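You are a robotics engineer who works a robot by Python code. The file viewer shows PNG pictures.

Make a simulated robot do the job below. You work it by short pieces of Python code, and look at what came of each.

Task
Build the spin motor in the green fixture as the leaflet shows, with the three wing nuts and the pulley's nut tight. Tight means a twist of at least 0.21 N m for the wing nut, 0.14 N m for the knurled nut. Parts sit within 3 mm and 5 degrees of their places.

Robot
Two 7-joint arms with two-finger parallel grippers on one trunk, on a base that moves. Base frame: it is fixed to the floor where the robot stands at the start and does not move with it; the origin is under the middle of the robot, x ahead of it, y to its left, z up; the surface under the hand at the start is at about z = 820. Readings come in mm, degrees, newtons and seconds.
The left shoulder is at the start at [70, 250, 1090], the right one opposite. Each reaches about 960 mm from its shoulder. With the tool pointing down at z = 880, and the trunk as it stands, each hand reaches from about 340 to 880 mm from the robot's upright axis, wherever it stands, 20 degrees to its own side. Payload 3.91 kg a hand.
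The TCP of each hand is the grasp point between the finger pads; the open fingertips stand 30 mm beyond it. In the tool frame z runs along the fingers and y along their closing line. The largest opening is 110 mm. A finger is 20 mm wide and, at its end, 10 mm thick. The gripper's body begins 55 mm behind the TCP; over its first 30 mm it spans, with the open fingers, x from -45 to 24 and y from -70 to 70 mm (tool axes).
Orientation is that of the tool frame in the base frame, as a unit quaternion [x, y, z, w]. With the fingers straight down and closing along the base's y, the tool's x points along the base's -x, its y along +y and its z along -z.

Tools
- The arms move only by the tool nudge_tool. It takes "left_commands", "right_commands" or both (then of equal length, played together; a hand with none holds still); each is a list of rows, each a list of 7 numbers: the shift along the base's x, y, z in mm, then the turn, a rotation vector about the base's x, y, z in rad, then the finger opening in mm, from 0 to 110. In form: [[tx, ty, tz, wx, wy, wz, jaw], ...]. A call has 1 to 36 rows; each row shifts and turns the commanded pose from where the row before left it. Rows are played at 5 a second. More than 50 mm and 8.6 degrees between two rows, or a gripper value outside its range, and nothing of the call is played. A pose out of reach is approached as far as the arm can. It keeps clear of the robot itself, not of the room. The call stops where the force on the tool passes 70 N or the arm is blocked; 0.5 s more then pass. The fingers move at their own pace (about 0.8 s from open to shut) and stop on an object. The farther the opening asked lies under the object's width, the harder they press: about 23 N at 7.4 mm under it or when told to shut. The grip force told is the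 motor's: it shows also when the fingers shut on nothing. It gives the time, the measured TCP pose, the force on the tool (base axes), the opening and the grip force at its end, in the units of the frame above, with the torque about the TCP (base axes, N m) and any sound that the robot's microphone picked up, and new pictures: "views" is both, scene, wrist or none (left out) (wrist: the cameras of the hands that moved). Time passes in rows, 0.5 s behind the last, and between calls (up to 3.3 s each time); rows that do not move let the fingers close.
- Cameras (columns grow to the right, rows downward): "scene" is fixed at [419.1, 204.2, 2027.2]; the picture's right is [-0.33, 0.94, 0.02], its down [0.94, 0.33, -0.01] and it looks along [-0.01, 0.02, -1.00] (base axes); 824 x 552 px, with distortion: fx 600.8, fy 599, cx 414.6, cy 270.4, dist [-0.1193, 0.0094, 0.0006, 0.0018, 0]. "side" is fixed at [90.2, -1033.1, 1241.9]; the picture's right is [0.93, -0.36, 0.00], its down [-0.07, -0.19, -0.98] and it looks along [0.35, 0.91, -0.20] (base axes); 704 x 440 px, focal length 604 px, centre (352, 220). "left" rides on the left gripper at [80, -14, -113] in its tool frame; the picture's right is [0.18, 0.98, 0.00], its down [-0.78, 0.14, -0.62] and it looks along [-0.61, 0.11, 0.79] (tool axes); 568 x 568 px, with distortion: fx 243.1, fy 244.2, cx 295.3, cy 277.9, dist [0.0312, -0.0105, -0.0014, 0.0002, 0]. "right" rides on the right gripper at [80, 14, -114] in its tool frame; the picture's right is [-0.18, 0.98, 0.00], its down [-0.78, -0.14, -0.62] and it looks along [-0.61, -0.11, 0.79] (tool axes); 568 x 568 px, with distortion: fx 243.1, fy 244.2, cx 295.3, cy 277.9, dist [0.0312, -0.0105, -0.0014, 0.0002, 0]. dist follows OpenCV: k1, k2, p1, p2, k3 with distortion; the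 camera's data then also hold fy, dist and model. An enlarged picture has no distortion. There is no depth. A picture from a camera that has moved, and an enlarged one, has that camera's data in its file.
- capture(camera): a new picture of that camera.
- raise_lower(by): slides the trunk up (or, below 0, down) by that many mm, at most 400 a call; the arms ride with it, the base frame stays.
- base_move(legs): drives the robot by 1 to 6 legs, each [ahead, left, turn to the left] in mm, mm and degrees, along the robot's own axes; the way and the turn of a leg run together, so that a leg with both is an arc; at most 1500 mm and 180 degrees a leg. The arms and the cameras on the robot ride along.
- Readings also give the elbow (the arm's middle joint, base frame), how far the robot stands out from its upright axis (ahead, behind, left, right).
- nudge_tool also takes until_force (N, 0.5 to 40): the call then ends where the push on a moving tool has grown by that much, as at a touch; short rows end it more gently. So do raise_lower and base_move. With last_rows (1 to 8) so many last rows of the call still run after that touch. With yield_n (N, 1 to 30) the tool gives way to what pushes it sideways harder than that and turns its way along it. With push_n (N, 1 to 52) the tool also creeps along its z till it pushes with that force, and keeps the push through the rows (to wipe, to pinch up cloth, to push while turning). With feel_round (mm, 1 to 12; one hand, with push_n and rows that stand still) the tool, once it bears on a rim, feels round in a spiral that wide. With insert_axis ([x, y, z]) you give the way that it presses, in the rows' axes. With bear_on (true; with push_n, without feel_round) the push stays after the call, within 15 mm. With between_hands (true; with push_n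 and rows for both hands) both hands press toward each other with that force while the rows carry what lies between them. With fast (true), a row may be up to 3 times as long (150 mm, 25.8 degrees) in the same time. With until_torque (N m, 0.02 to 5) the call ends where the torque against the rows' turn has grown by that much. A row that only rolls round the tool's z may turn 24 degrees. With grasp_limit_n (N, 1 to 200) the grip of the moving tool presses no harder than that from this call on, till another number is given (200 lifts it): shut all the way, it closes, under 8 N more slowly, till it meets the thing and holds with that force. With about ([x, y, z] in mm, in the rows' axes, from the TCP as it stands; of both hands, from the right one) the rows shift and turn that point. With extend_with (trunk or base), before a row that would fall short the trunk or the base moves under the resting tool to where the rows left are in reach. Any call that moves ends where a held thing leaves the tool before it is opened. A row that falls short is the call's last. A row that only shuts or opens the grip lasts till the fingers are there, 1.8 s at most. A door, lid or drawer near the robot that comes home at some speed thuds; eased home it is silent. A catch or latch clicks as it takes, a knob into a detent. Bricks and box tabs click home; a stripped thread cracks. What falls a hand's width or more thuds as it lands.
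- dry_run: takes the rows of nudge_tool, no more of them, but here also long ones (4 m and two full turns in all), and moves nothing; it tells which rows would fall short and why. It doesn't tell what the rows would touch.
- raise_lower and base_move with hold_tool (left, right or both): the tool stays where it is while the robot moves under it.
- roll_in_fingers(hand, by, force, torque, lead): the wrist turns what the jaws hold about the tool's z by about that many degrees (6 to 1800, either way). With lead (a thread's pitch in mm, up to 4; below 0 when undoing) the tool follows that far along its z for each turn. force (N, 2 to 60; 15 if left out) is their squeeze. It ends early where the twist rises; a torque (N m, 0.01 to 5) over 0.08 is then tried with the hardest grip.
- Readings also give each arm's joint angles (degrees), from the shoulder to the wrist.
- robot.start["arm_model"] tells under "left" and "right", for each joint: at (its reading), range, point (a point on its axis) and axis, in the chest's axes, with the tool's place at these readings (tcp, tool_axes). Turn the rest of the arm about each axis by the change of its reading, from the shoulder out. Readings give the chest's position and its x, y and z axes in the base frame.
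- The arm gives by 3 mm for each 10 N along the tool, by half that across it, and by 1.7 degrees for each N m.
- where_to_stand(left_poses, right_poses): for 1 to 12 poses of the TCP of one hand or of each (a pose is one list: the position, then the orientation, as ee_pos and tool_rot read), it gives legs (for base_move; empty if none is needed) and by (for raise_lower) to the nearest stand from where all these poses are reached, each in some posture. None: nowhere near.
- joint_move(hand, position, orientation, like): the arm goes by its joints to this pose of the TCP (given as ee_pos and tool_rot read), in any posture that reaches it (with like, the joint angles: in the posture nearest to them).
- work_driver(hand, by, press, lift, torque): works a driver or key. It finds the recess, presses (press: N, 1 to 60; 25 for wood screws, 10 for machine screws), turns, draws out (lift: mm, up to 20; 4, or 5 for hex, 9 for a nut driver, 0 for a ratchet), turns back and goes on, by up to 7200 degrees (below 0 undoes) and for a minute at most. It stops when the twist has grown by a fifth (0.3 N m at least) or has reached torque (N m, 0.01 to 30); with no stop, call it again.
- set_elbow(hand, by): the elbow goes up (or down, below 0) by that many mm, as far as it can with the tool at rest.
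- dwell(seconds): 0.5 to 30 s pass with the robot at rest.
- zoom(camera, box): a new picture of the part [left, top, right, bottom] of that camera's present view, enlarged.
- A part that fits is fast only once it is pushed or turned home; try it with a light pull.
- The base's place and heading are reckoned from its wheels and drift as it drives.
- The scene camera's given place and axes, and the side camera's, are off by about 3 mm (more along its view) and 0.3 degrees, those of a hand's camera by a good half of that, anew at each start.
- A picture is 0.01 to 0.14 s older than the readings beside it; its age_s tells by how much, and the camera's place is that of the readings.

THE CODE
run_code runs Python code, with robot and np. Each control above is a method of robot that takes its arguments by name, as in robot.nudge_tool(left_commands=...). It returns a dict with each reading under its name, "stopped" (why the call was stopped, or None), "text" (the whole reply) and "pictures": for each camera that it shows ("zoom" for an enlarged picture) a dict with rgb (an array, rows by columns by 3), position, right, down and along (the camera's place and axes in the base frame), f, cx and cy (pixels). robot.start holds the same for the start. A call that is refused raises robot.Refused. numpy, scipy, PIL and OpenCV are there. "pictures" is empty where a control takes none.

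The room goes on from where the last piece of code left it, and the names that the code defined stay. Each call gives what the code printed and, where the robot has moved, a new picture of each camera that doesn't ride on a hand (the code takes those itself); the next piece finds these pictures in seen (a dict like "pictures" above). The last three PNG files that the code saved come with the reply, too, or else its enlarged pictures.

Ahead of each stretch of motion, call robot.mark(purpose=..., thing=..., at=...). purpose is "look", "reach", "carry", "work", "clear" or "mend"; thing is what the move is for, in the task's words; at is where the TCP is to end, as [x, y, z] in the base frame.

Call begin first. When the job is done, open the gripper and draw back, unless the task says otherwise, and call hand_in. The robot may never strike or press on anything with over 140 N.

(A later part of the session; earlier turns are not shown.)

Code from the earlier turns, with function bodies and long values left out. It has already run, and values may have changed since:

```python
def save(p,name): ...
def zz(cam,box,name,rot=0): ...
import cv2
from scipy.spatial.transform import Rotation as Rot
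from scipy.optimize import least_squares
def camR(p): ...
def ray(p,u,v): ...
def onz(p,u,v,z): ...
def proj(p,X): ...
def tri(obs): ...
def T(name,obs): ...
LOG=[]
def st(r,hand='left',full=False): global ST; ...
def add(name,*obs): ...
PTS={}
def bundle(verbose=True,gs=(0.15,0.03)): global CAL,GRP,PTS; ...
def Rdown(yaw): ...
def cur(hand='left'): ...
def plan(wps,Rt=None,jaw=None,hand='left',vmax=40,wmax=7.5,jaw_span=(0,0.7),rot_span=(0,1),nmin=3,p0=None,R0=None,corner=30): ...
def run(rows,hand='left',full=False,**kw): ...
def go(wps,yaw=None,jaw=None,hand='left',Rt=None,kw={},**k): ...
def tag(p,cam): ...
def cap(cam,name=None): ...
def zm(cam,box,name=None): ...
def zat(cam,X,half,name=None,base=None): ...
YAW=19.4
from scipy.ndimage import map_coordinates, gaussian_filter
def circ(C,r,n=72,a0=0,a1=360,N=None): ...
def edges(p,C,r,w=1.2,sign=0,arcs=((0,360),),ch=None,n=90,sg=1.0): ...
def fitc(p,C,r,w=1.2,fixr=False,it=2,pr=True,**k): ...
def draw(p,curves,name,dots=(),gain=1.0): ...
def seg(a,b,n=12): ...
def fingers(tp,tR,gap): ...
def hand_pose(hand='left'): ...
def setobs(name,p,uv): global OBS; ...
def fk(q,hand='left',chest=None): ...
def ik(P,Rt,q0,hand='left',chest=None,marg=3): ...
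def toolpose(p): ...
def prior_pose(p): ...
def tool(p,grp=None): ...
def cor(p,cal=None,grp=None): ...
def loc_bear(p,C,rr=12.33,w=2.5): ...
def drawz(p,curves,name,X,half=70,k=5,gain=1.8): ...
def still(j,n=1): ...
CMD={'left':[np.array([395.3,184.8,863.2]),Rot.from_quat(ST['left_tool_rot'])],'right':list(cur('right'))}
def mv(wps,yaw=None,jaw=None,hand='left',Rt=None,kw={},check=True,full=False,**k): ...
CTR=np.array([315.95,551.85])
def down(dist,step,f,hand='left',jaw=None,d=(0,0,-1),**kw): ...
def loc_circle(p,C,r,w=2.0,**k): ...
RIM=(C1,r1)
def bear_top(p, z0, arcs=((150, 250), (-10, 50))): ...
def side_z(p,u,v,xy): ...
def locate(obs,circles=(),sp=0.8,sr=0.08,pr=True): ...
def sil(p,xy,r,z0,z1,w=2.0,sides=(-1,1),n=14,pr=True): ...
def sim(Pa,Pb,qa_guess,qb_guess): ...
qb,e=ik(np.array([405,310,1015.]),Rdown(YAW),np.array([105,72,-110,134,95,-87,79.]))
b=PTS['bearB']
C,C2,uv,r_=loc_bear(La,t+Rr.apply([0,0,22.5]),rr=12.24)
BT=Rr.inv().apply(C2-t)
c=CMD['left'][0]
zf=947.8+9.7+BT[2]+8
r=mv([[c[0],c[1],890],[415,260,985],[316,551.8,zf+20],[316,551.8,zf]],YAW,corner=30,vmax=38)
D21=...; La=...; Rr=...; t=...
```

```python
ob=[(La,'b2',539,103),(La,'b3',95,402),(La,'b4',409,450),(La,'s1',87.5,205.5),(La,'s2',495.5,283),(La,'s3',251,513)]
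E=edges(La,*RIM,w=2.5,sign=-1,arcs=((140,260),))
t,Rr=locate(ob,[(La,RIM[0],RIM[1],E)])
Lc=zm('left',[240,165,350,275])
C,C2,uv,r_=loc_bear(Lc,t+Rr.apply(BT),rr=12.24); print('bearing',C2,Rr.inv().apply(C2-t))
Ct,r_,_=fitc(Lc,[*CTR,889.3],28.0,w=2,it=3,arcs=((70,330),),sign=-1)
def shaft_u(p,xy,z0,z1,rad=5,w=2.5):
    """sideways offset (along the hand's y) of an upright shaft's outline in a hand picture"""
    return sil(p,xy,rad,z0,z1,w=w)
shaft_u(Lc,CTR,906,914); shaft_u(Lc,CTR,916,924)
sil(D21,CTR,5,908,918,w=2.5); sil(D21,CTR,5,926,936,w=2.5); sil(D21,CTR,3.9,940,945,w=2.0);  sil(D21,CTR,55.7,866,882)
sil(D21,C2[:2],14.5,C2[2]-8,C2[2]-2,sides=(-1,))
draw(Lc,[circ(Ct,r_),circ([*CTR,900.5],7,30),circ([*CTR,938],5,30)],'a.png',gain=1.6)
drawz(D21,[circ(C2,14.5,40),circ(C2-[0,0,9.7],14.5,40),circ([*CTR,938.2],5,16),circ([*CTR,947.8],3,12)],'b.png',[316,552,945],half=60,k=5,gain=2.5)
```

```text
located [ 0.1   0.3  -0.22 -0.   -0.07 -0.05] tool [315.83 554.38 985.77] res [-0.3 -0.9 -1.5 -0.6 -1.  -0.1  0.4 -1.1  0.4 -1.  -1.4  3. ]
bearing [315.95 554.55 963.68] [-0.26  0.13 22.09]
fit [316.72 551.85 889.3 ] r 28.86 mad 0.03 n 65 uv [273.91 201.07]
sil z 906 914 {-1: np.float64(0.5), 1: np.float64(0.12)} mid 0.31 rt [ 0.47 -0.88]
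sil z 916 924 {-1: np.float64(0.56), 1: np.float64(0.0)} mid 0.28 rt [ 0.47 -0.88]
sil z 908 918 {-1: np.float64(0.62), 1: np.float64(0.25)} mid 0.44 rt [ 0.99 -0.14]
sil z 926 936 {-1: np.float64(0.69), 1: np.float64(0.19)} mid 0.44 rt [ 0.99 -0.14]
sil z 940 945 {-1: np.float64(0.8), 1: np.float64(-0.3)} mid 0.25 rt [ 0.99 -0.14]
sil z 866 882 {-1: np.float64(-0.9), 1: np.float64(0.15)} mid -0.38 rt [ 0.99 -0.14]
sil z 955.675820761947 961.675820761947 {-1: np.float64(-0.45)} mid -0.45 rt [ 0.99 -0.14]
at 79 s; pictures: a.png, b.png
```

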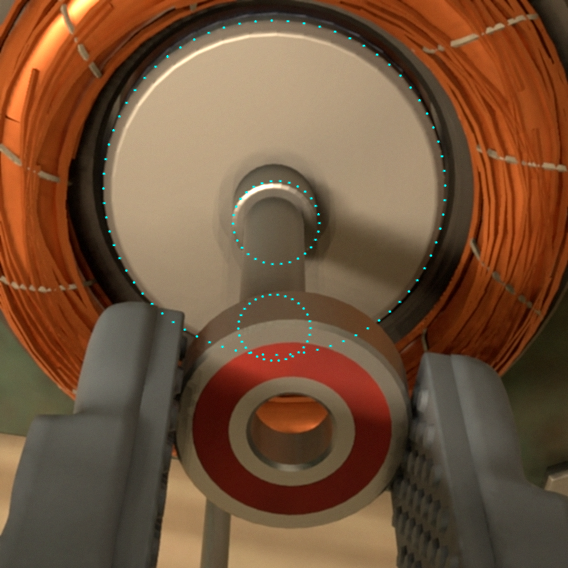

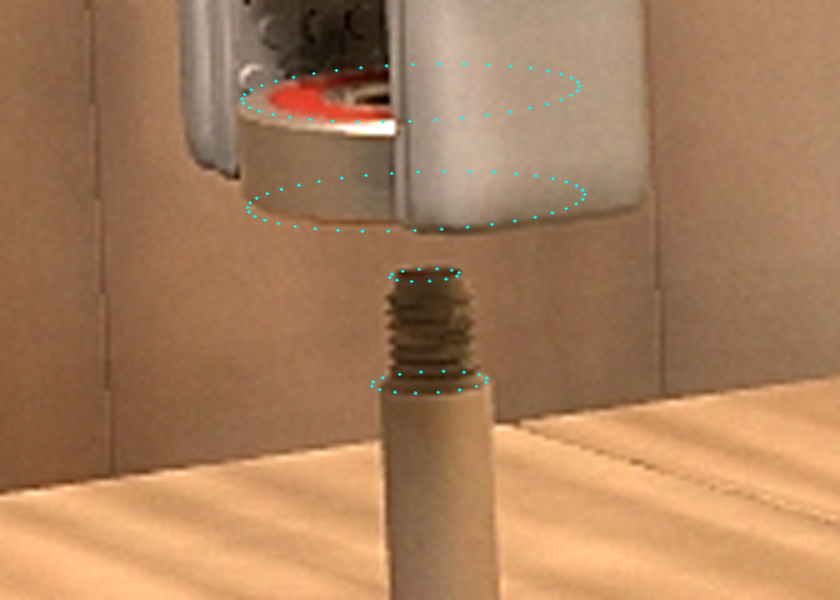

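```python
CMD['left'][0]=t.copy()
r=mv([t+[0.7,-2.72,-3]],vmax=3)
r=down(46,4,8)
if r['stopped'] is None: r=down(18,1.5,30)
La=zm('left',[160,90,440,370]); t,Rr=tool(La); print(t)
save(np.clip(La['rgb']*1.5,0,255),'a.png')
D22=zat('side',[316,552,905],37,'b.png')
```

```text
t 79.4 stop None pos [316.1 549.3 982.1] yaw 19.23 zax [-0.0056, -0.003, -1.0] F [-0.2 -0.3 -0.6] M [-0.01  0.01 -0.01] gap 29.2 grip 21.0
  | left joints allow a turn about the tool's z of: [200.0, -130.0]
  joints [106.6, 110.4, -103.0, 125.9, 87.0, -95.6, 35.3] cmd [316.53 551.66 982.77]
t 82.1 stop None pos [315.9 550.3 936.8] yaw 19.23 zax [-0.0079, -0.0013, -1.0] F [0.7 0.1 0. ] M [-0.04  0.    0.01] gap 29.2 grip 21.1
  | left joints allow a turn about the tool's z of: [200.0, -130.0]
t 84.8 stop None pos [316.2 550.8 924.6] yaw 19.23 zax [-0.0023, 0.0016, -1.0] F [ 0.5  1.8 13.8] M [-0.01 -0.03  0.04] gap 29.2 grip 21.8
  | left joints allow a turn about the tool's z of: [200.0, -140.0]
[316.57 550.6  925.15]
at 85 s; pictures: scene, side, a.png, b.png
```

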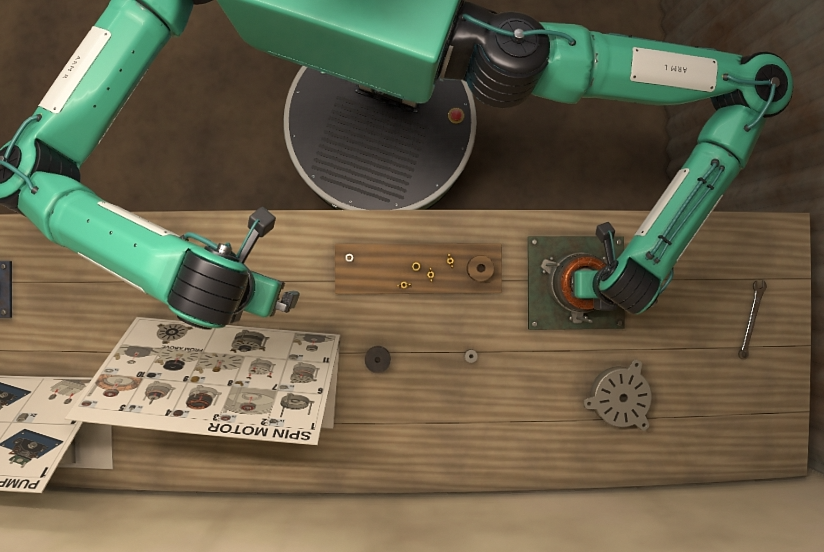

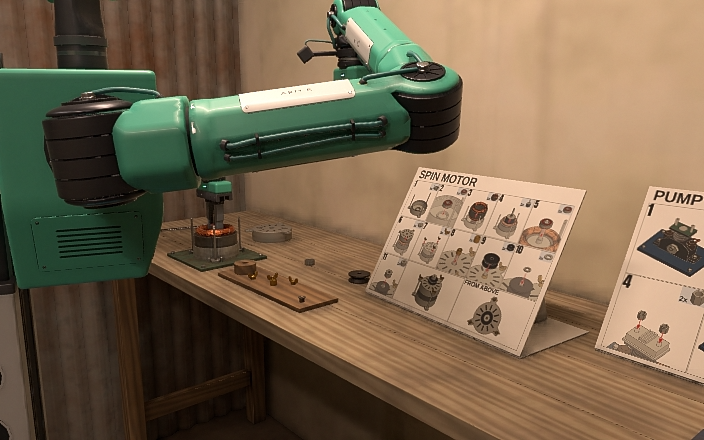

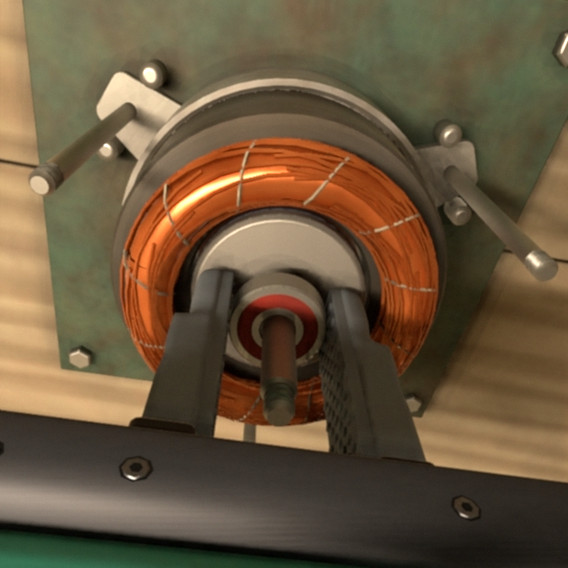

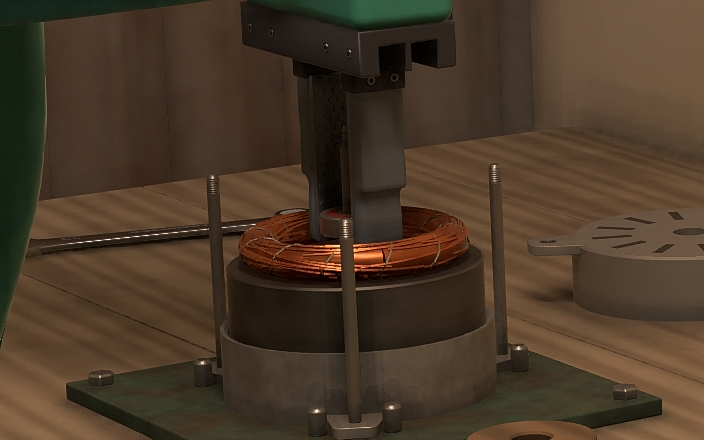

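```python
ob=[(La,'b3',80,357),(La,'s1',39,184),(La,'s2',544,268)]
E=edges(La,*RIM,w=2.5,sign=-1,arcs=((140,260),))
t,Rr=locate(ob,[(La,RIM[0],RIM[1],E)])
Lc=zm('left',[240,200,350,310])
print('top',bear_top(Lc,910,arcs=((60,340),)))
C,r_,_=fitc(Lc,[316.3,551.7,910.2],12.24,w=2,it=3,ch=[-1,1,1],sign=1,arcs=((60,340),)); print(Rr.inv().apply(C-t))
draw(Lc,[circ([*CTR,910.2],12.24),circ([*CTR,900.5],14.5),circ([*CTR,947.8],3,20)],'a.png',gain=1.8)
drawz(D22,[circ([*CTR,910.2],14.5,40),circ([*CTR,900.5],14.5,40),circ([*CTR,947.8],3,12)]+fingers(t,Rr,29.2),'b.png',[316,552,920],half=70,k=4,gain=2.8)
```

```text
located [-0.31  0.26  1.54 -0.02 -0.04 -0.18] tool [316.26 550.85 926.69] res [-0.9  0.7  1.7 -0.7  0.9  1.6]
top [316.82 551.37 909.7 ]
fit [316.55 551.21 910.2 ] r 12.28 mad 0.01 n 70 uv [292.16 279.52]
[-0.41  0.22 16.49]
at 85 s; pictures: a.png, b.png
```

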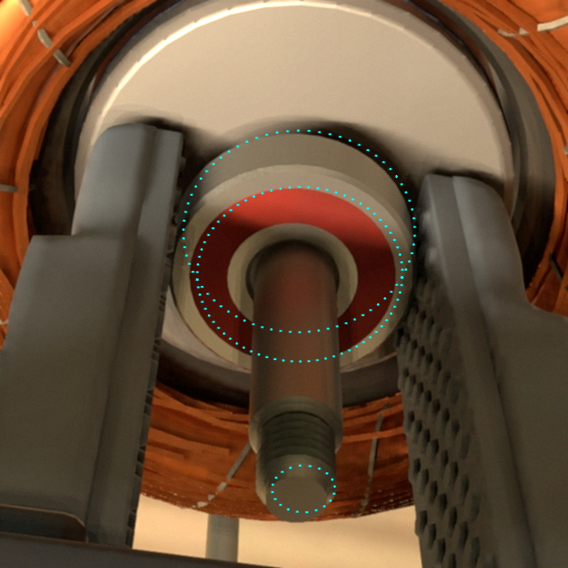

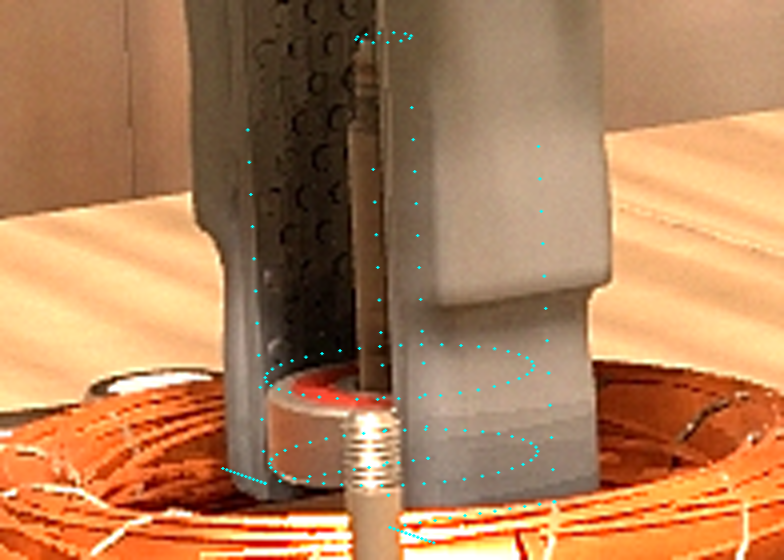

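```python
r=robot.dwell(seconds=0.6); st(r); print(r['left_mean force'])
for e in LOG[-6:]: print(e['time_s'],e['left_ee_pos'],e['left_ft_force'],e['left_finger_gap'],e['left_grip_force'])
```

```text
t 85.4 stop None pos [316.2 550.8 924.6] yaw 19.23 zax [-0.0023, 0.0016, -1.0] F [-0.5  1.7 13. ] M [ 0.05 -0.02 -0.04] gap 28.8 grip 20.5
[0.43, 1.62, 13.96]
74.2 [454.2, 128.9, 860.1] [0.1, 0.6, 1.9] 29.2 21.0
78.5 [314.6, 554.8, 985.0] [0.7, -1.0, 0.3] 29.2 21.0
79.4 [316.1, 549.3, 982.1] [-0.2, -0.3, -0.6] 29.2 21.0
82.1 [315.9, 550.3, 936.8] [0.7, 0.1, 0.0] 29.2 21.1
84.8 [316.2, 550.8, 924.6] [0.5, 1.8, 13.8] 29.2 21.8
85.4 [316.2, 550.8, 924.6] [-0.5, 1.7, 13.0] 28.8 20.5
at 85 s; pictures: scene, side
```

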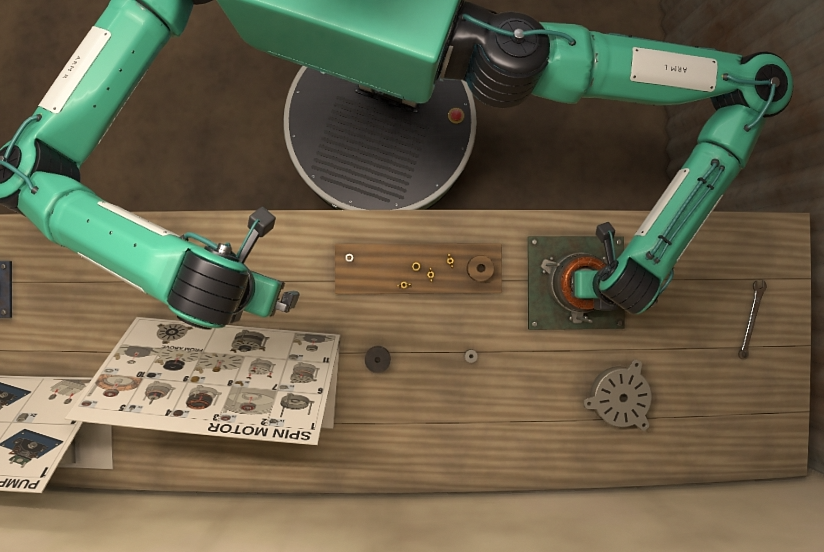

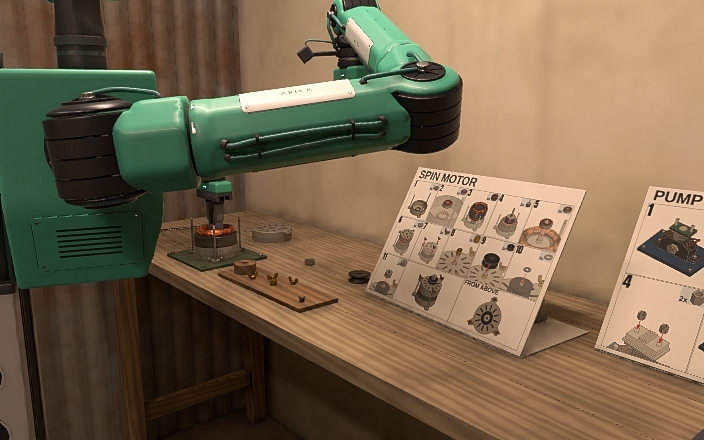

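```python
robot.mark(purpose='work',thing='press the second bearing home',at=[316.3,551.6,939.5])
print(CMD['left'][0])
rows=[[0,0,6,0,0,0,20],[0,0,1.5,0,0,0,35],[0,0,7,0,0,0,35],[0,0,7,0,0,0,35],[0,0,3.5,0,0,0,35],[0,0,0,0,0,0,14],[0,0,0,0,0,0,14]]
r=run(rows); CMD['left'][0]=CMD['left'][0]+[0,0,25]
r=down(22,2,30)
La=zm('left',[160,90,440,370]); t,Rr=tool(La); print(t)
save(np.clip(La['rgb']*1.5,0,255),'a.png')
D23=zat('side',[316,552,905],37)
drawz(D23,[circ([*CTR,909.5],14.5,40),circ([*CTR,900.5],14.5,40),circ([*CTR,947.8],3,12)],'b.png',[316,552,920],half=70,k=4,gain=2.8)
```

```text
[316.53 551.66 918.77]
t 87.3 stop None pos [314.1 550.7 944.3] yaw 19.34 zax [-0.0039, -0.0007, -1.0] F [ 0.5 -0.2 -0.8] M [ 0.    0.01 -0.02] gap 13.9 grip 0.0
  | left joints allow a turn about the tool's z of: [200.0, -130.0]
t 89.8 stop stopped in row 10 (left hand): the force on the tool changed by as much as was asked; the commanded pose now lies on the row's line, as far along as the tool got pos [315.4 550.3 939.1] yaw 19.23 zax [-0.0013, 0.0079, -1.0] F [1.7 1.8 3.9] M [ 0.04 -0.01  0.05] gap 14.0 grip 0.1
  | left joints allow a turn about the tool's z of: [200.0, -130.0]
  | stopped in row 10 (left hand): the force on the tool changed by as much as was asked; the commanded pose now lies on the row's line, as far along as the tool got
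[316.33 550.32 939.55]
at 90 s; pictures: scene, side, a.png, b.png
```

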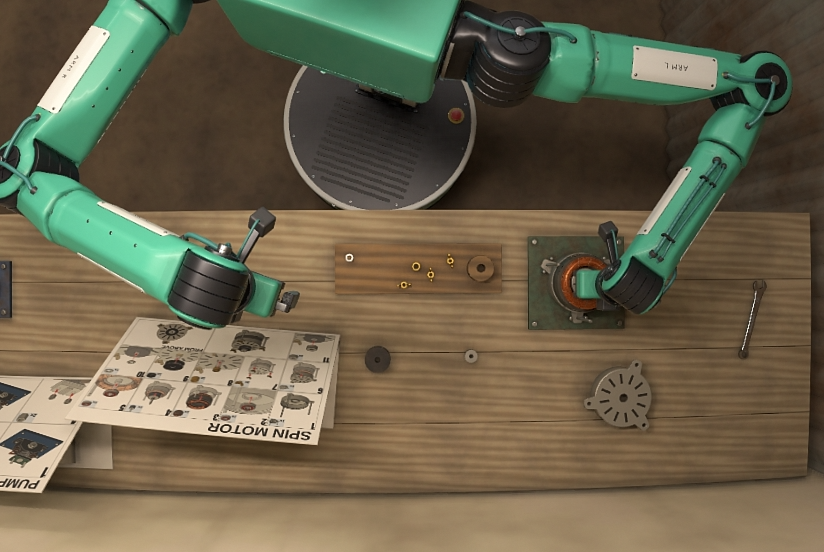

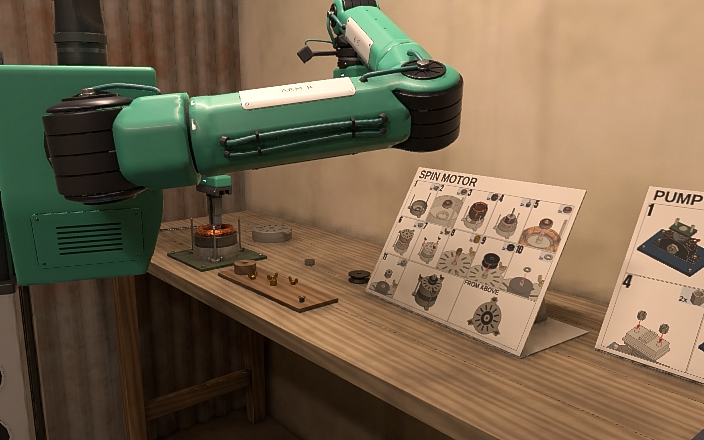

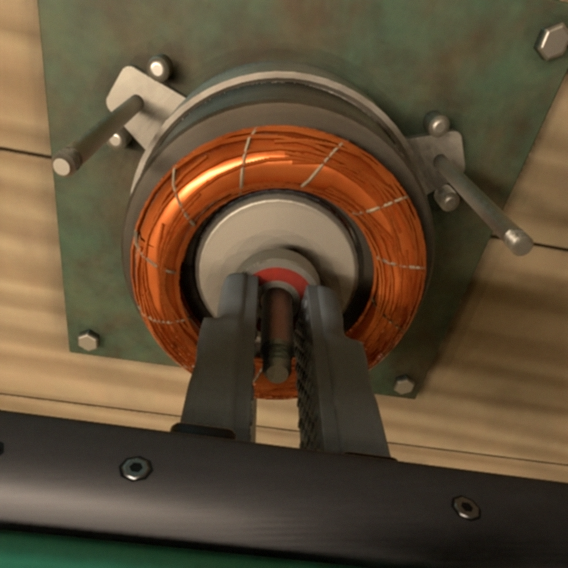

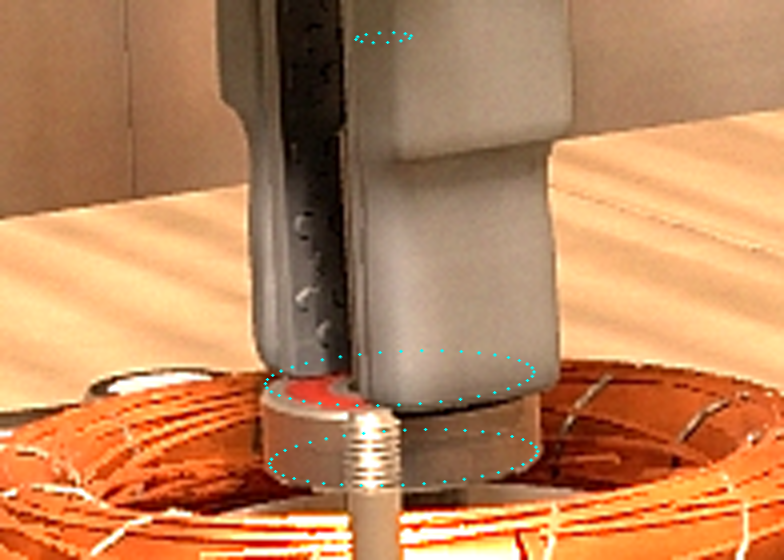

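```python
S7=zm('scene',[555,352,692,444])
for k in ('cov','e1','e2','e3'): print(k,PTS[k])
H={}
for k in ('e1','e2','e3'): H[k]=fitc(S7,[*PTS[k][:2],851.2],4.0,w=1.5,it=3,sign=1)[0]
Cc=fitc(S7,[*PTS['cov'][:2],851.2],8,w=1.5,it=3,sign=1)[0]
for k in H: d=H[k]-Cc; print(k,np.linalg.norm(d),np.degrees(np.arctan2(d[1],d[0])))
# rectified plan view of the cover's top
def planview(p,C,yaw,half=90,s=4,gain=2.0):
    q=cor(p); g=np.arange(-half*s,half*s+1)/s; A,B=np.meshgrid(g,-g); c,sn=np.cos(np.radians(yaw)),np.sin(np.radians(yaw))
    X=np.stack([C[0]+A*c-B*sn,C[1]+A*sn+B*c,C[2]+0*A],-1).reshape(-1,3); uv=proj(q,X).reshape(*A.shape,2).astype(np.float32)
    im=cv2.remap(p['rgb'],uv[...,0],uv[...,1],cv2.INTER_CUBIC); return np.clip(im*gain,0,255).astype(np.uint8)
d=H['e2']-Cc; AZ=np.degrees(np.arctan2(d[1],d[0]))
im=planview(S7,Cc,AZ)
for x in (58,60,70,80): im[::8,360+4*x]=(0,255,255)
for y in (-13,-10,10,13): im[360-4*y,560::8]=(0,255,255)
save(im,'a.png'); save(cv2.resize(im[280:440,560:720],None,fx=4,fy=4,interpolation=cv2.INTER_CUBIC),'b.png')
```

```text
cov [506.51 713.18 851.23]
e1 [539.1  649.25 851.87]
e2 [545.43 773.96 851.34]
e3 [434.86 717.21 851.32]
fit [539.25 649.53 851.2 ] r 4.16 mad 0.04 n 90 uv [202.74 298.32]
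fit [545.52 774.07 851.2 ] r 4.10 mad 0.04 n 90 uv [528.39 429.03]
fit [434.66 717.26 851.2 ] r 4.15 mad 0.02 n 90 uv [478.49  78.81]
fit [506.36 712.91 851.2 ] r 8.22 mad 0.13 n 82 uv [401.59 267.71]
e1 71.4031808164844 -62.56952894033059
e2 72.6254648240735 57.37414451966388
e3 71.8315496853057 176.52806042665244
at 90 s; pictures: a.png, b.png
```

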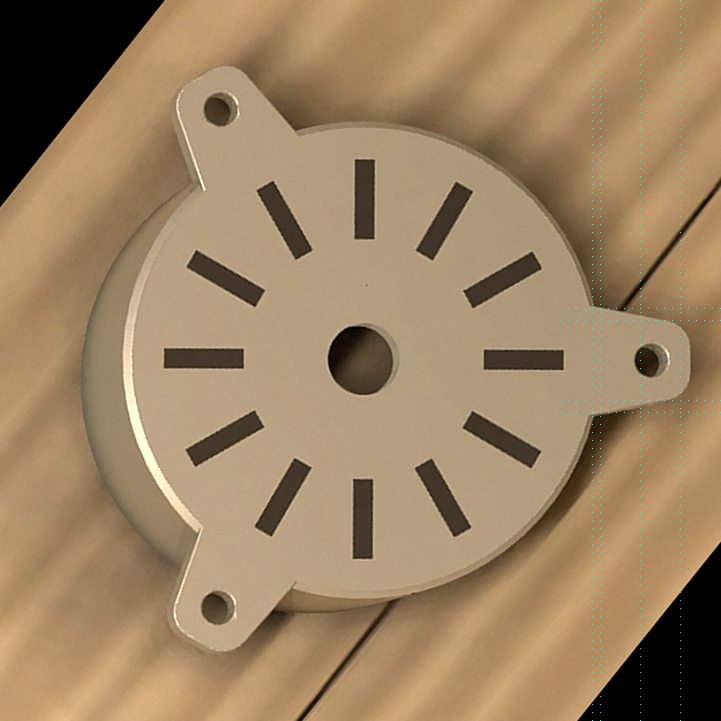

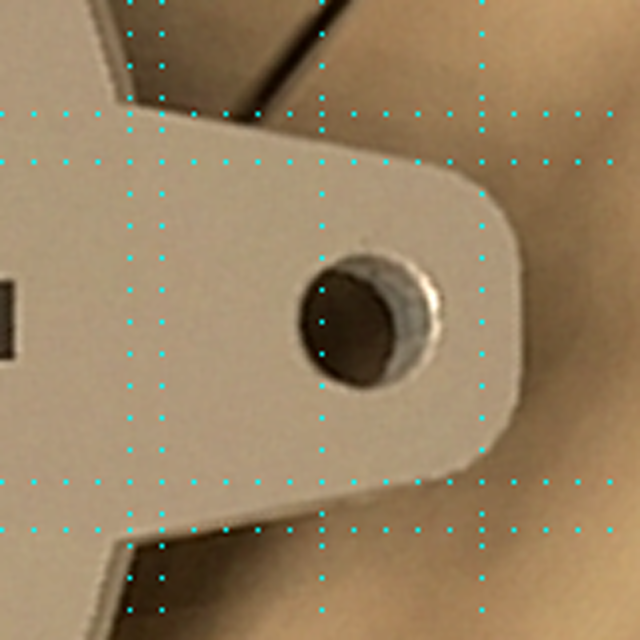

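```python
CC=np.mean(list(H.values()),0); d=H['e2']-CC; AZ=np.degrees(np.arctan2(d[1],d[0])); ev=d/np.linalg.norm(d); print(CC,AZ)
G=CC+ev*67.6
CMD['left'][0]=np.array([316.5,551.3,939.2])
robot.mark(purpose='reach',thing='top cover',at=[float(G[0]),float(G[1]),854])
r=mv([[316.5,551.3,1005],[G[0],G[1],985],[G[0],G[1],886]],AZ,46,corner=22,jaw_span=(0.2,0.8),rot_span=(0.15,0.85))
if r:
    B5=cap('left','a.png')
    La=zm('left',[180,20,430,270]); t,Rr=tool(La); print(t)
    draw(La,[circ(CC,8.2,30),circ(H['e2'],4.1,20),circ(CC,58.6,150)]+fingers(t,Rr,46),'b.png',gain=1.6)
    D24=zat('side',[520,740,860],37,'c.png')
```

```text
[506.48 713.62 851.2 ] 57.14604134371699
t 93.2 stop None pos [541.  770.6 885.6] yaw 56.87 zax [0.0001, -0.0045, -1.0] F [0.6 0.4 0.5] M [ 0.02 -0.01  0.  ] gap 46.0 grip 0.0
  | left joints allow a turn about the tool's z of: [200.0, -130.0]
  joints [89.4, 72.0, -108.8, 52.8, 102.1, -74.6, 36.1] cmd [543.15 770.41 886.  ]
[542.25 769.96 886.01]
at 93 s; pictures: scene, side, a.png, b.png, c.png
```

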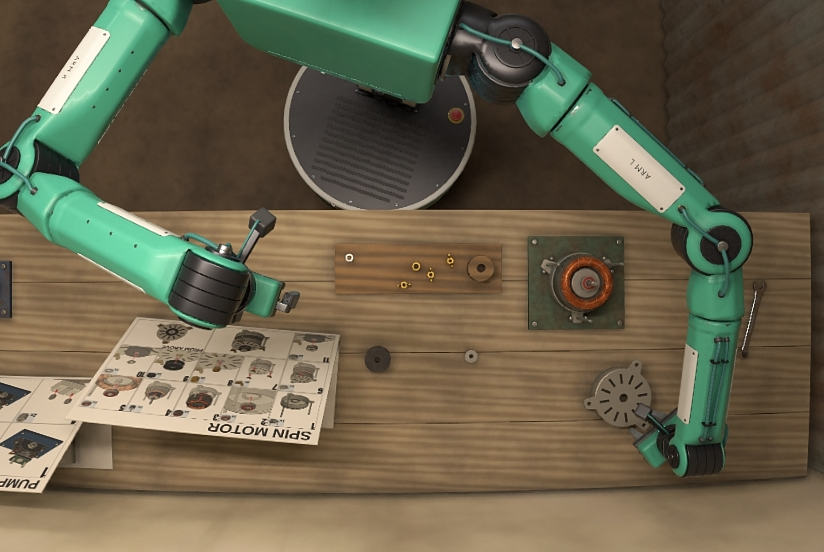

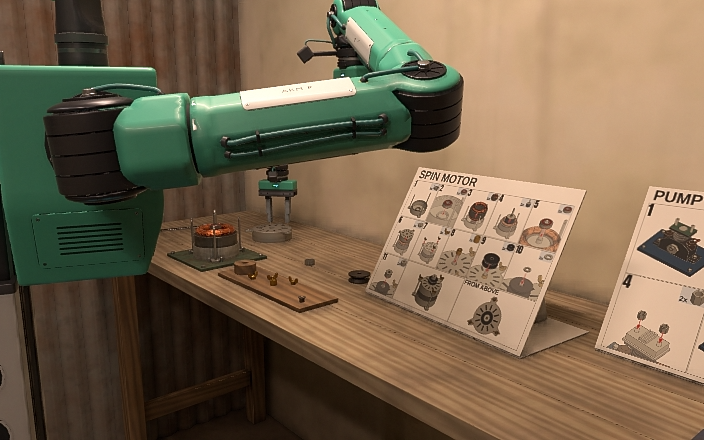

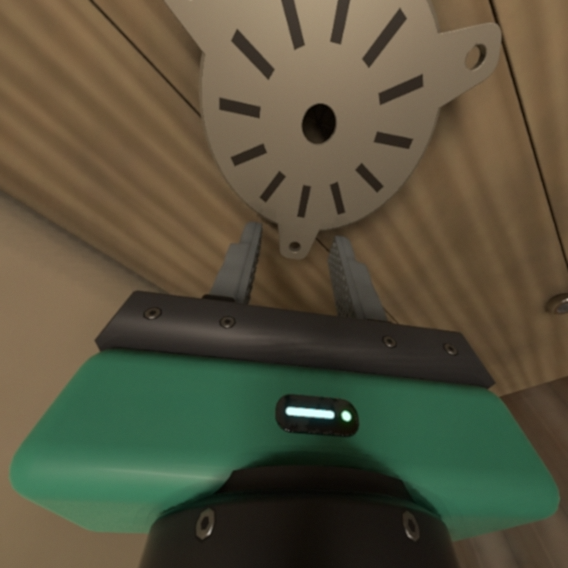

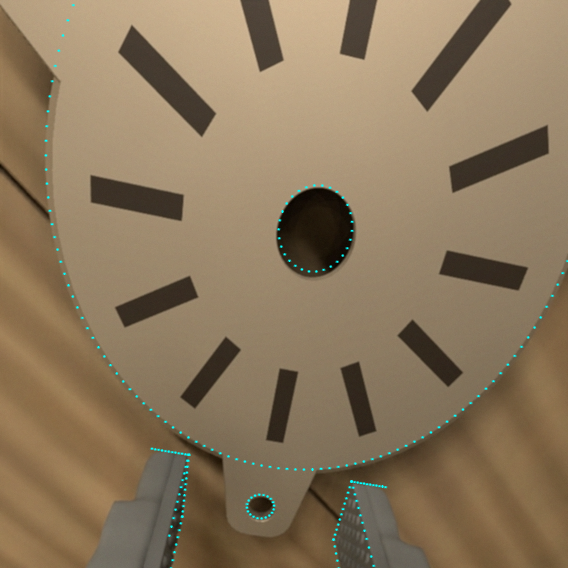

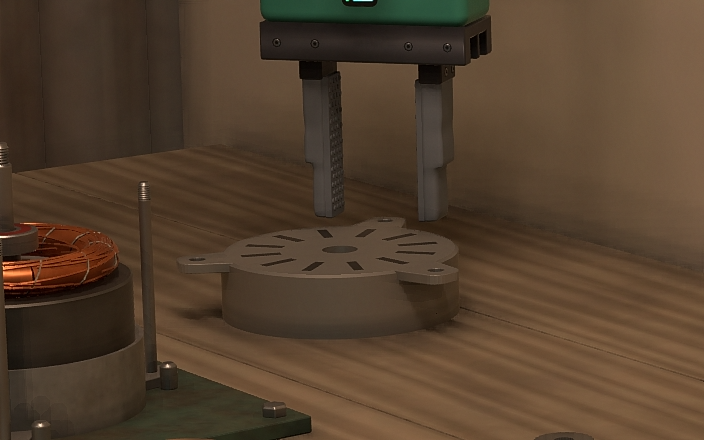

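```python
def cover_model(r0=30.0,r1=49.8,hw=2.35,RH=71.9):
    P=[];N=[]
    for k in range(12):
        a=np.radians(30*k); e=np.array([np.cos(a),np.sin(a),0]); n=np.array([-np.sin(a),np.cos(a),0])
        for s in np.linspace(r0+2,r1-2,5):
            for sg in (1,-1): P.append(e*s+n*sg*hw); N.append(n*sg)
        for s in (-1,0,1):
            P.append(e*r0+n*s); N.append(-e); P.append(e*r1+n*s); N.append(e)
    return np.array(P),np.array(N)
def fit_planar(p,C,Rm,model,w=1.5,it=4,free=(0,1,2,3,4,5),pr=True):
    P,N=model; q=cor(p); g=gaussian_filter(p['rgb'].astype(float).mean(2),1.0); C=np.array(C,float); Hh,Ww=g.shape
    for _ in range(it):
        rr=np.linspace(-w,w,41); keep=[];E=[]
        for i in range(len(P)):
            uv=proj(q,C+Rm.apply(P[i]+rr[:,None]*N[i]))
            if uv.min()<2 or uv[:,0].max()>Ww-3 or uv[:,1].max()>Hh-3: continue
            d=np.gradient(map_coordinates(g,[uv[:,1],uv[:,0]],order=3,prefilter=False)); j=np.argmax(d)
            if 0<j<40 and d[j]*40/(2*w)>6: keep.append(i); E.append(uv[j])
        rays=np.array([ray(q,*e)[1] for e in E]); o=q['position']
        def f(x6,full=False):
            x=np.zeros(6); x[list(free)]=x6; R2=Rot.from_rotvec(np.radians(x[3:]))*Rm; C2=C+x[:3]; nz=R2.apply([0,0,1])
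            X=o+rays*(((C2-o)@nz)/(rays@nz))[:,None]; L=R2.inv().apply(X-C2)
            return (C2,R2) if full else ((L-P[keep])*N[keep]).sum(1)
        s=least_squares(f,np.zeros(len(free)),loss='cauchy',f_scale=0.1); C,Rm=f(s.x,True); w=max(0.6,w*0.6)
    if pr: print('planar',C,'ypr',Rm.as_euler('ZYX',degrees=True),'mad %.3f'%np.median(np.abs(s.fun)),len(keep))
    return C,Rm,s.fun,np.array(keep)
RC=Rot.from_euler('z',AZ,degrees=True)
M=cover_model(); C,Rm,res,keep=fit_planar(S7,CC,RC,M,free=(0,1,5))
Pk,Nk=M[0][keep],M[1][keep]; rad=(Pk*Nk).sum(1)
print('inner',np.median(res[rad<-20]),'outer',np.median(res[rad>20]),'side',np.median(res[np.abs(rad)<5]))
M=cover_model(30-np.median(res[rad<-20]),49.8+np.median(res[rad>20]),2.35+np.median(res[np.abs(rad)<5]))
C,Rm,_,_=fit_planar(La,CC,RC,M,w=2)
C,Rm,_,_=fit_planar(La,C,Rot.from_euler('z',Rm.as_euler('ZYX')[0]),M,w=1,free=(0,1,2,5))
print('in tool',Rr.inv().apply(C-t),'tool yaw',np.degrees(np.arctan2(*(-Rr.apply([1,0,0]))[1::-1])))
print(fitc(La,C+Rm.apply([71.9,0,0]),4.1,w=1.2,sign=1)[0],C+Rm.apply([71.9,0,0]))
```

```text
planar [506.52 713.77 851.2 ] ypr [57.  0.  0.] mad 0.097 192
inner -8.744333148737052e-05 outer 0.14826665132777062 side 0.12036603369839866
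planar [506.7  714.8  850.68] ypr [57.09  0.18 -0.05] mad 0.032 170
planar [506.7  714.8  850.63] ypr [57.08  0.    0.  ] mad 0.030 170
in tool [65.47 -0.21 35.66] tool yaw 56.93781940422836
fit [545.78 775.   850.63] r 4.03 mad 0.05 n 90 uv [260.36 508.01]
[545.78 775.   850.63] [545.77 775.15 850.63]
at 93 s; pictures: none, as the robot has not moved
```

```python
CMD['left'][0]=t.copy()
ev=Rm.apply([1,0,0]); G=C+ev*67.1; G[2]=C[2]+3.6
r=mv([[G[0],G[1],t[2]-6],G],vmax=9,kw=dict(until_force=8))
r=run(still(34,1)+still(15,2))
Lb=zm('left',[180,40,430,290]); t,Rr=tool(Lb)
C1,Rm1,_,_=fit_planar(Lb,t+Rr.apply([67.5,0,3.6]),Rm,M,w=2.5,it=5)
print('in tool',Rr.inv().apply(C1-t),(Rr.inv()*Rm1).as_euler('ZYX',degrees=True))
save(np.clip(Lb['rgb']*1.5,0,255),'a.png')
```

```text
t 95.0 stop None pos [543.9 771.6 852.4] yaw 56.87 zax [0.0001, -0.0045, -1.0] F [-0.3  0.3 -0.6] M [-0.02 -0.03 -0.02] gap 46.0 grip 0.0
  | left joints allow a turn about the tool's z of: [200.0, -140.0]
  joints [85.6, 69.9, -110.4, 49.9, 105.4, -70.5, 34.4] cmd [543.16 771.12 854.23]
t 96.8 stop None pos [543.6 771.8 852. ] yaw 57.23 zax [-0.001, 0.0018, -1.0] F [ 0.3 -0.3 -0.3] M [ 0.   -0.03 -0.02] gap 26.5 grip 22.8
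  | left joints allow a turn about the tool's z of: [200.0, -140.0]
planar [507.22 714.03 850.4 ] ypr [57.29  0.11  0.04] mad 0.030 124
in tool [68.1   0.16  2.61] [179.9   -0.11 179.93]
at 97 s; pictures: scene, side, a.png
```

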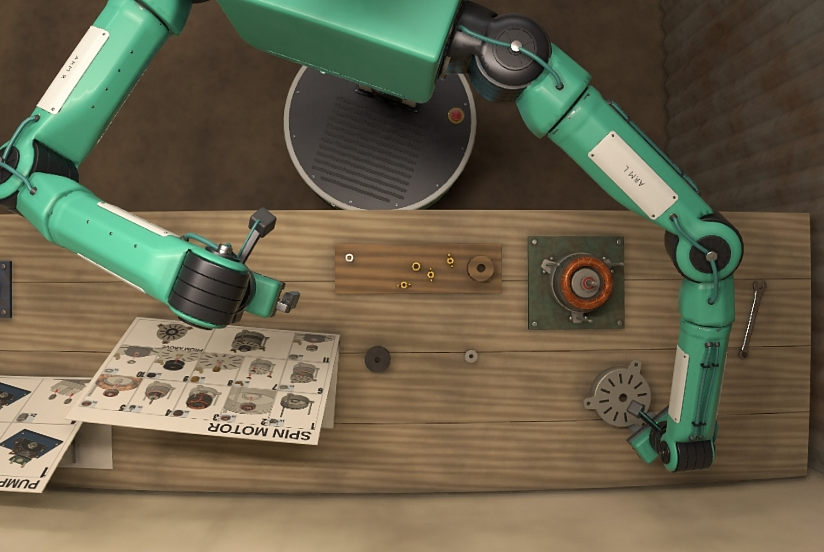

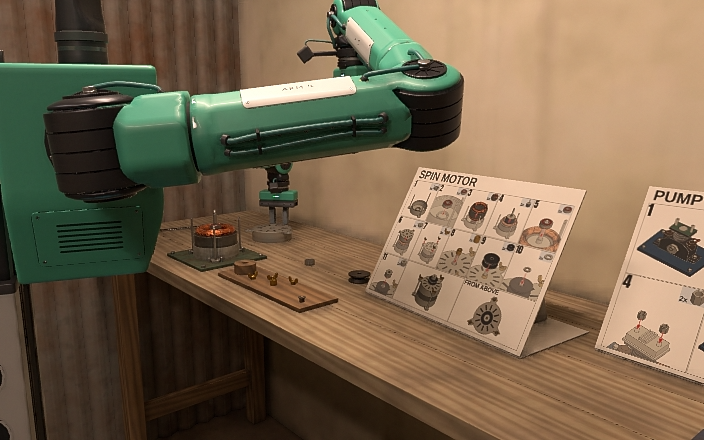

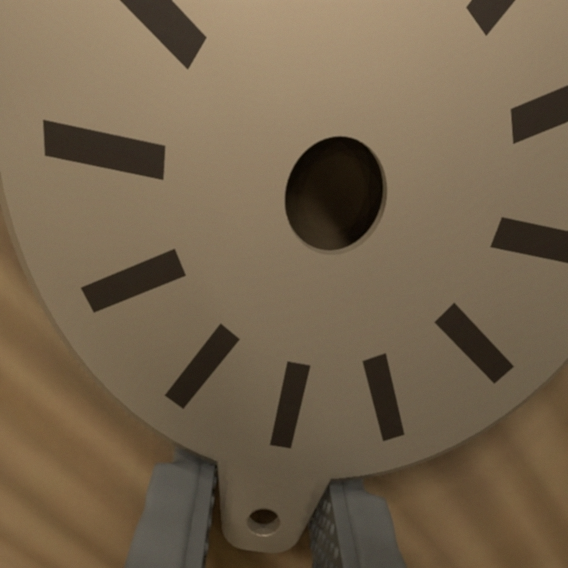

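```python
robot.mark(purpose='carry',thing='top cover onto the studs',at=[380,574,913])
c=CMD['left'][0]
r=mv([c+[0,0,16]],vmax=4)
def cover_pose(guess=None):
    p=zm('left',[170,0,470,300]); t,Rr=tool(p)
    Cg,Rg=guess
    C1,Rm1,_,_=fit_planar(p,t+Rr.apply(Cg),Rr*Rg,M,w=2.5,it=6)
    rel=(Rr.inv().apply(C1-t),Rr.inv()*Rm1)
    print('in tool',rel[0],(Rot.from_quat([0,1,0,0])*rel[1]).as_euler('ZYX',degrees=True))
    return p,rel
Lb,REL=cover_pose((Rr.inv().apply(C1-t),Rr.inv()*Rm1))
save(np.clip(Lb['rgb']*1.5,0,255),'a.png')
D25=zat('side',[520,740,860],37,'c.png')
```

```text
t 98.9 stop None pos [542.4 771.8 869.7] yaw 56.97 zax [-0.0035, -0.0019, -1.0] F [ 0.1  0.7 -2.4] M [ 0.16 -0.11  0.02] gap 26.4 grip 23.1
  | left joints allow a turn about the tool's z of: [200.0, -130.0]
  joints [87.4, 70.8, -109.7, 51.1, 103.7, -72.5, 35.4] cmd [543.16 771.12 870.23]
planar [506.28 713.72 866.  ] ypr [57.8  -1.89  0.06] mad 0.030 165
in tool [68.5  -0.45  5.  ] [ 0.7  -2.16 -0.1 ]
at 99 s; pictures: scene, side, a.png, c.png
```

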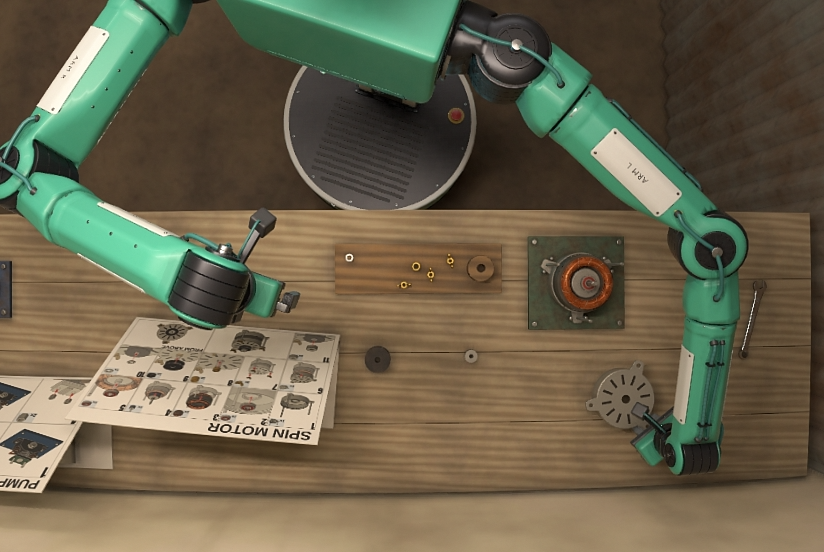

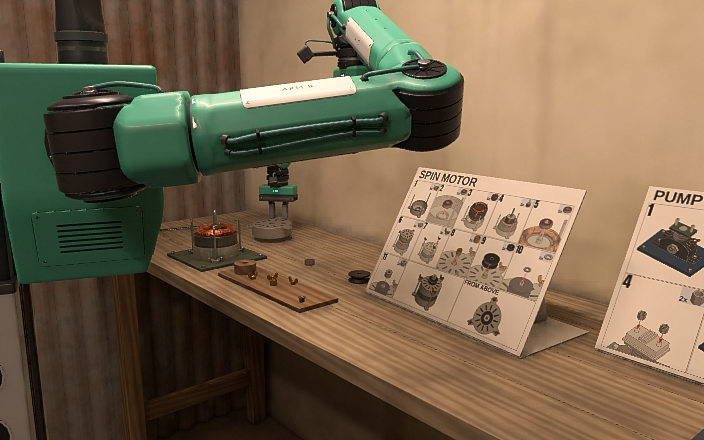

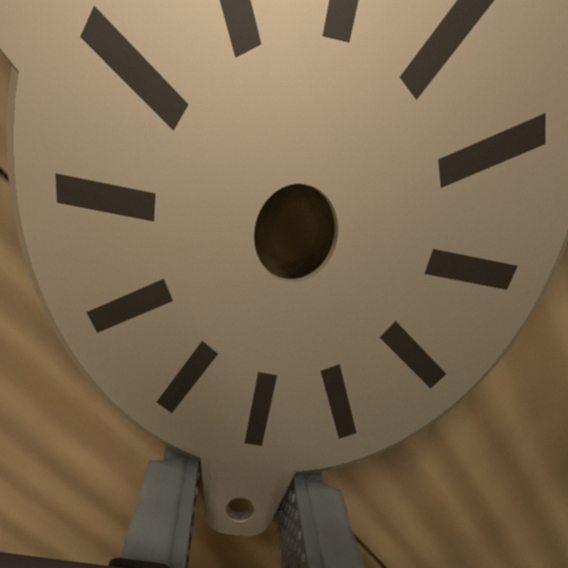

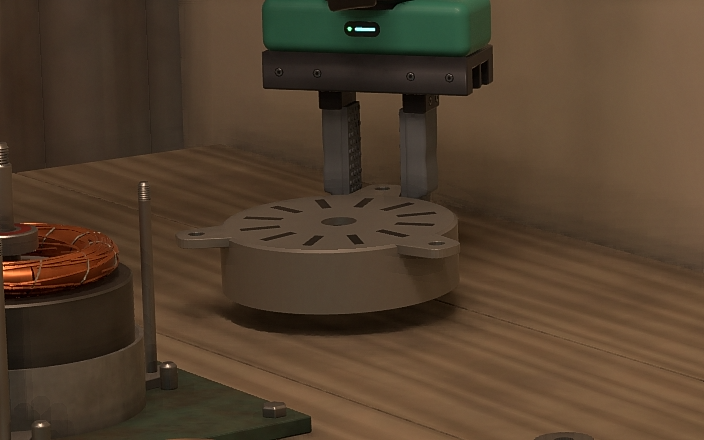

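```python
r=robot.dwell(seconds=1.0); st(r)
Lb,REL=cover_pose(REL)
```

```text
t 99.9 stop None pos [542.4 771.8 869.7] yaw 56.97 zax [-0.0035, -0.0019, -1.0] F [-0.5  0.3 -3.3] M [ 0.15 -0.09 -0.01] gap 26.4 grip 23.1
planar [506.32 713.72 865.95] ypr [57.8  -1.88  0.07] mad 0.029 165
in tool [68.5  -0.45  5.01] [ 0.7  -2.15 -0.09]
at 100 s; pictures: scene, side, 220_zoom.png
```

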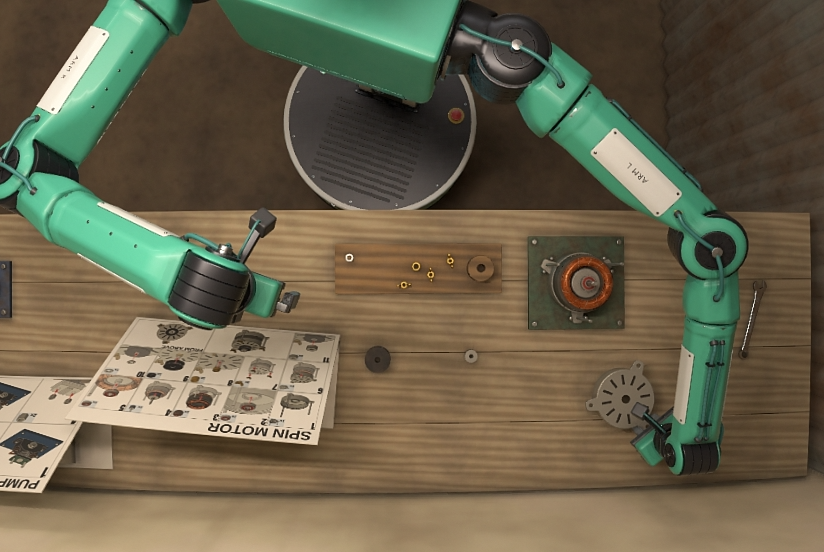

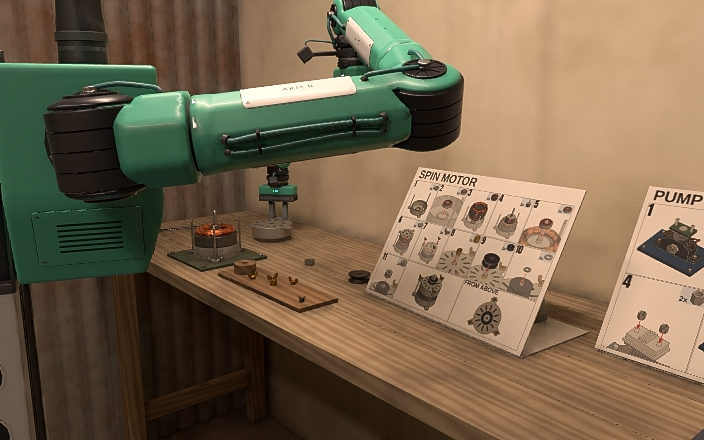

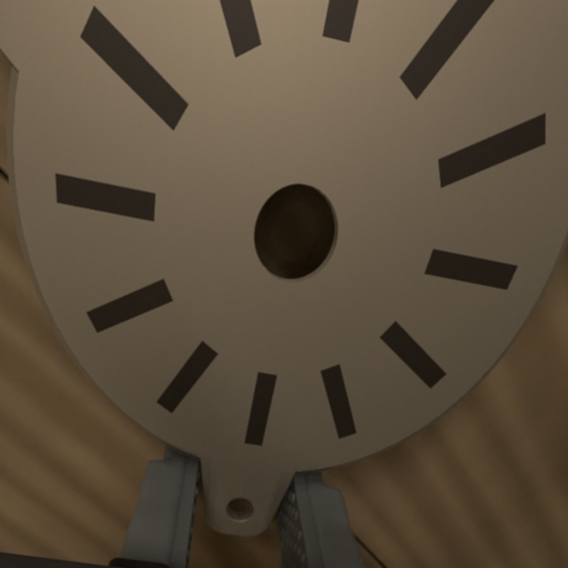

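```python
def tool_for(Cw,Rw,rel):
    Rt=Rw*rel[1].inv(); return np.array(Cw,float)-Rt.apply(rel[0]),Rt
RW=Rot.from_euler('z',19.32,degrees=True)
P1,Rt=tool_for([*CTR,996],RW,REL); P2,_=tool_for([*CTR,984],RW,REL); print(P1,Rt.apply([0,0,1]))
c=CMD['left'][0]
r=mv([[c[0]-10,c[1]-10,P1[2]],P1,P2],Rt=Rt,vmax=17,wmax=3,corner=50,rot_span=(0.1,0.9))
if r:
    Lb,REL=cover_pose(REL)
    B6=cap('left','a.png')
    save(np.clip(Lb['rgb']*1.5,0,255),'b.png')
    D26=zat('side',[330,552,935],40,'c.png')
```

```text
[380.85 574.19 998.44] [-0.04 -0.01 -1.  ]
t 105.4 stop None pos [380.1 574.6 986.4] yaw 18.77 zax [-0.0365, -0.0121, -0.9993] F [-0.8 -0.2 -1.8] M [ 0.05 -0.17 -0.03] gap 26.4 grip 23.4
  | left joints allow a turn about the tool's z of: [200.0, -130.0]
  joints [107.0, 100.2, -105.2, 114.0, 89.1, -94.5, 33.1] cmd [380.85 574.19 986.44]
planar [315.53 551.12 984.49] ypr [19.68  0.06 -0.06] mad 0.030 165
in tool [68.55 -0.51  5.12] [ 0.78 -2.27 -0.12]
at 105 s; pictures: scene, side, a.png, b.png, c.png
```

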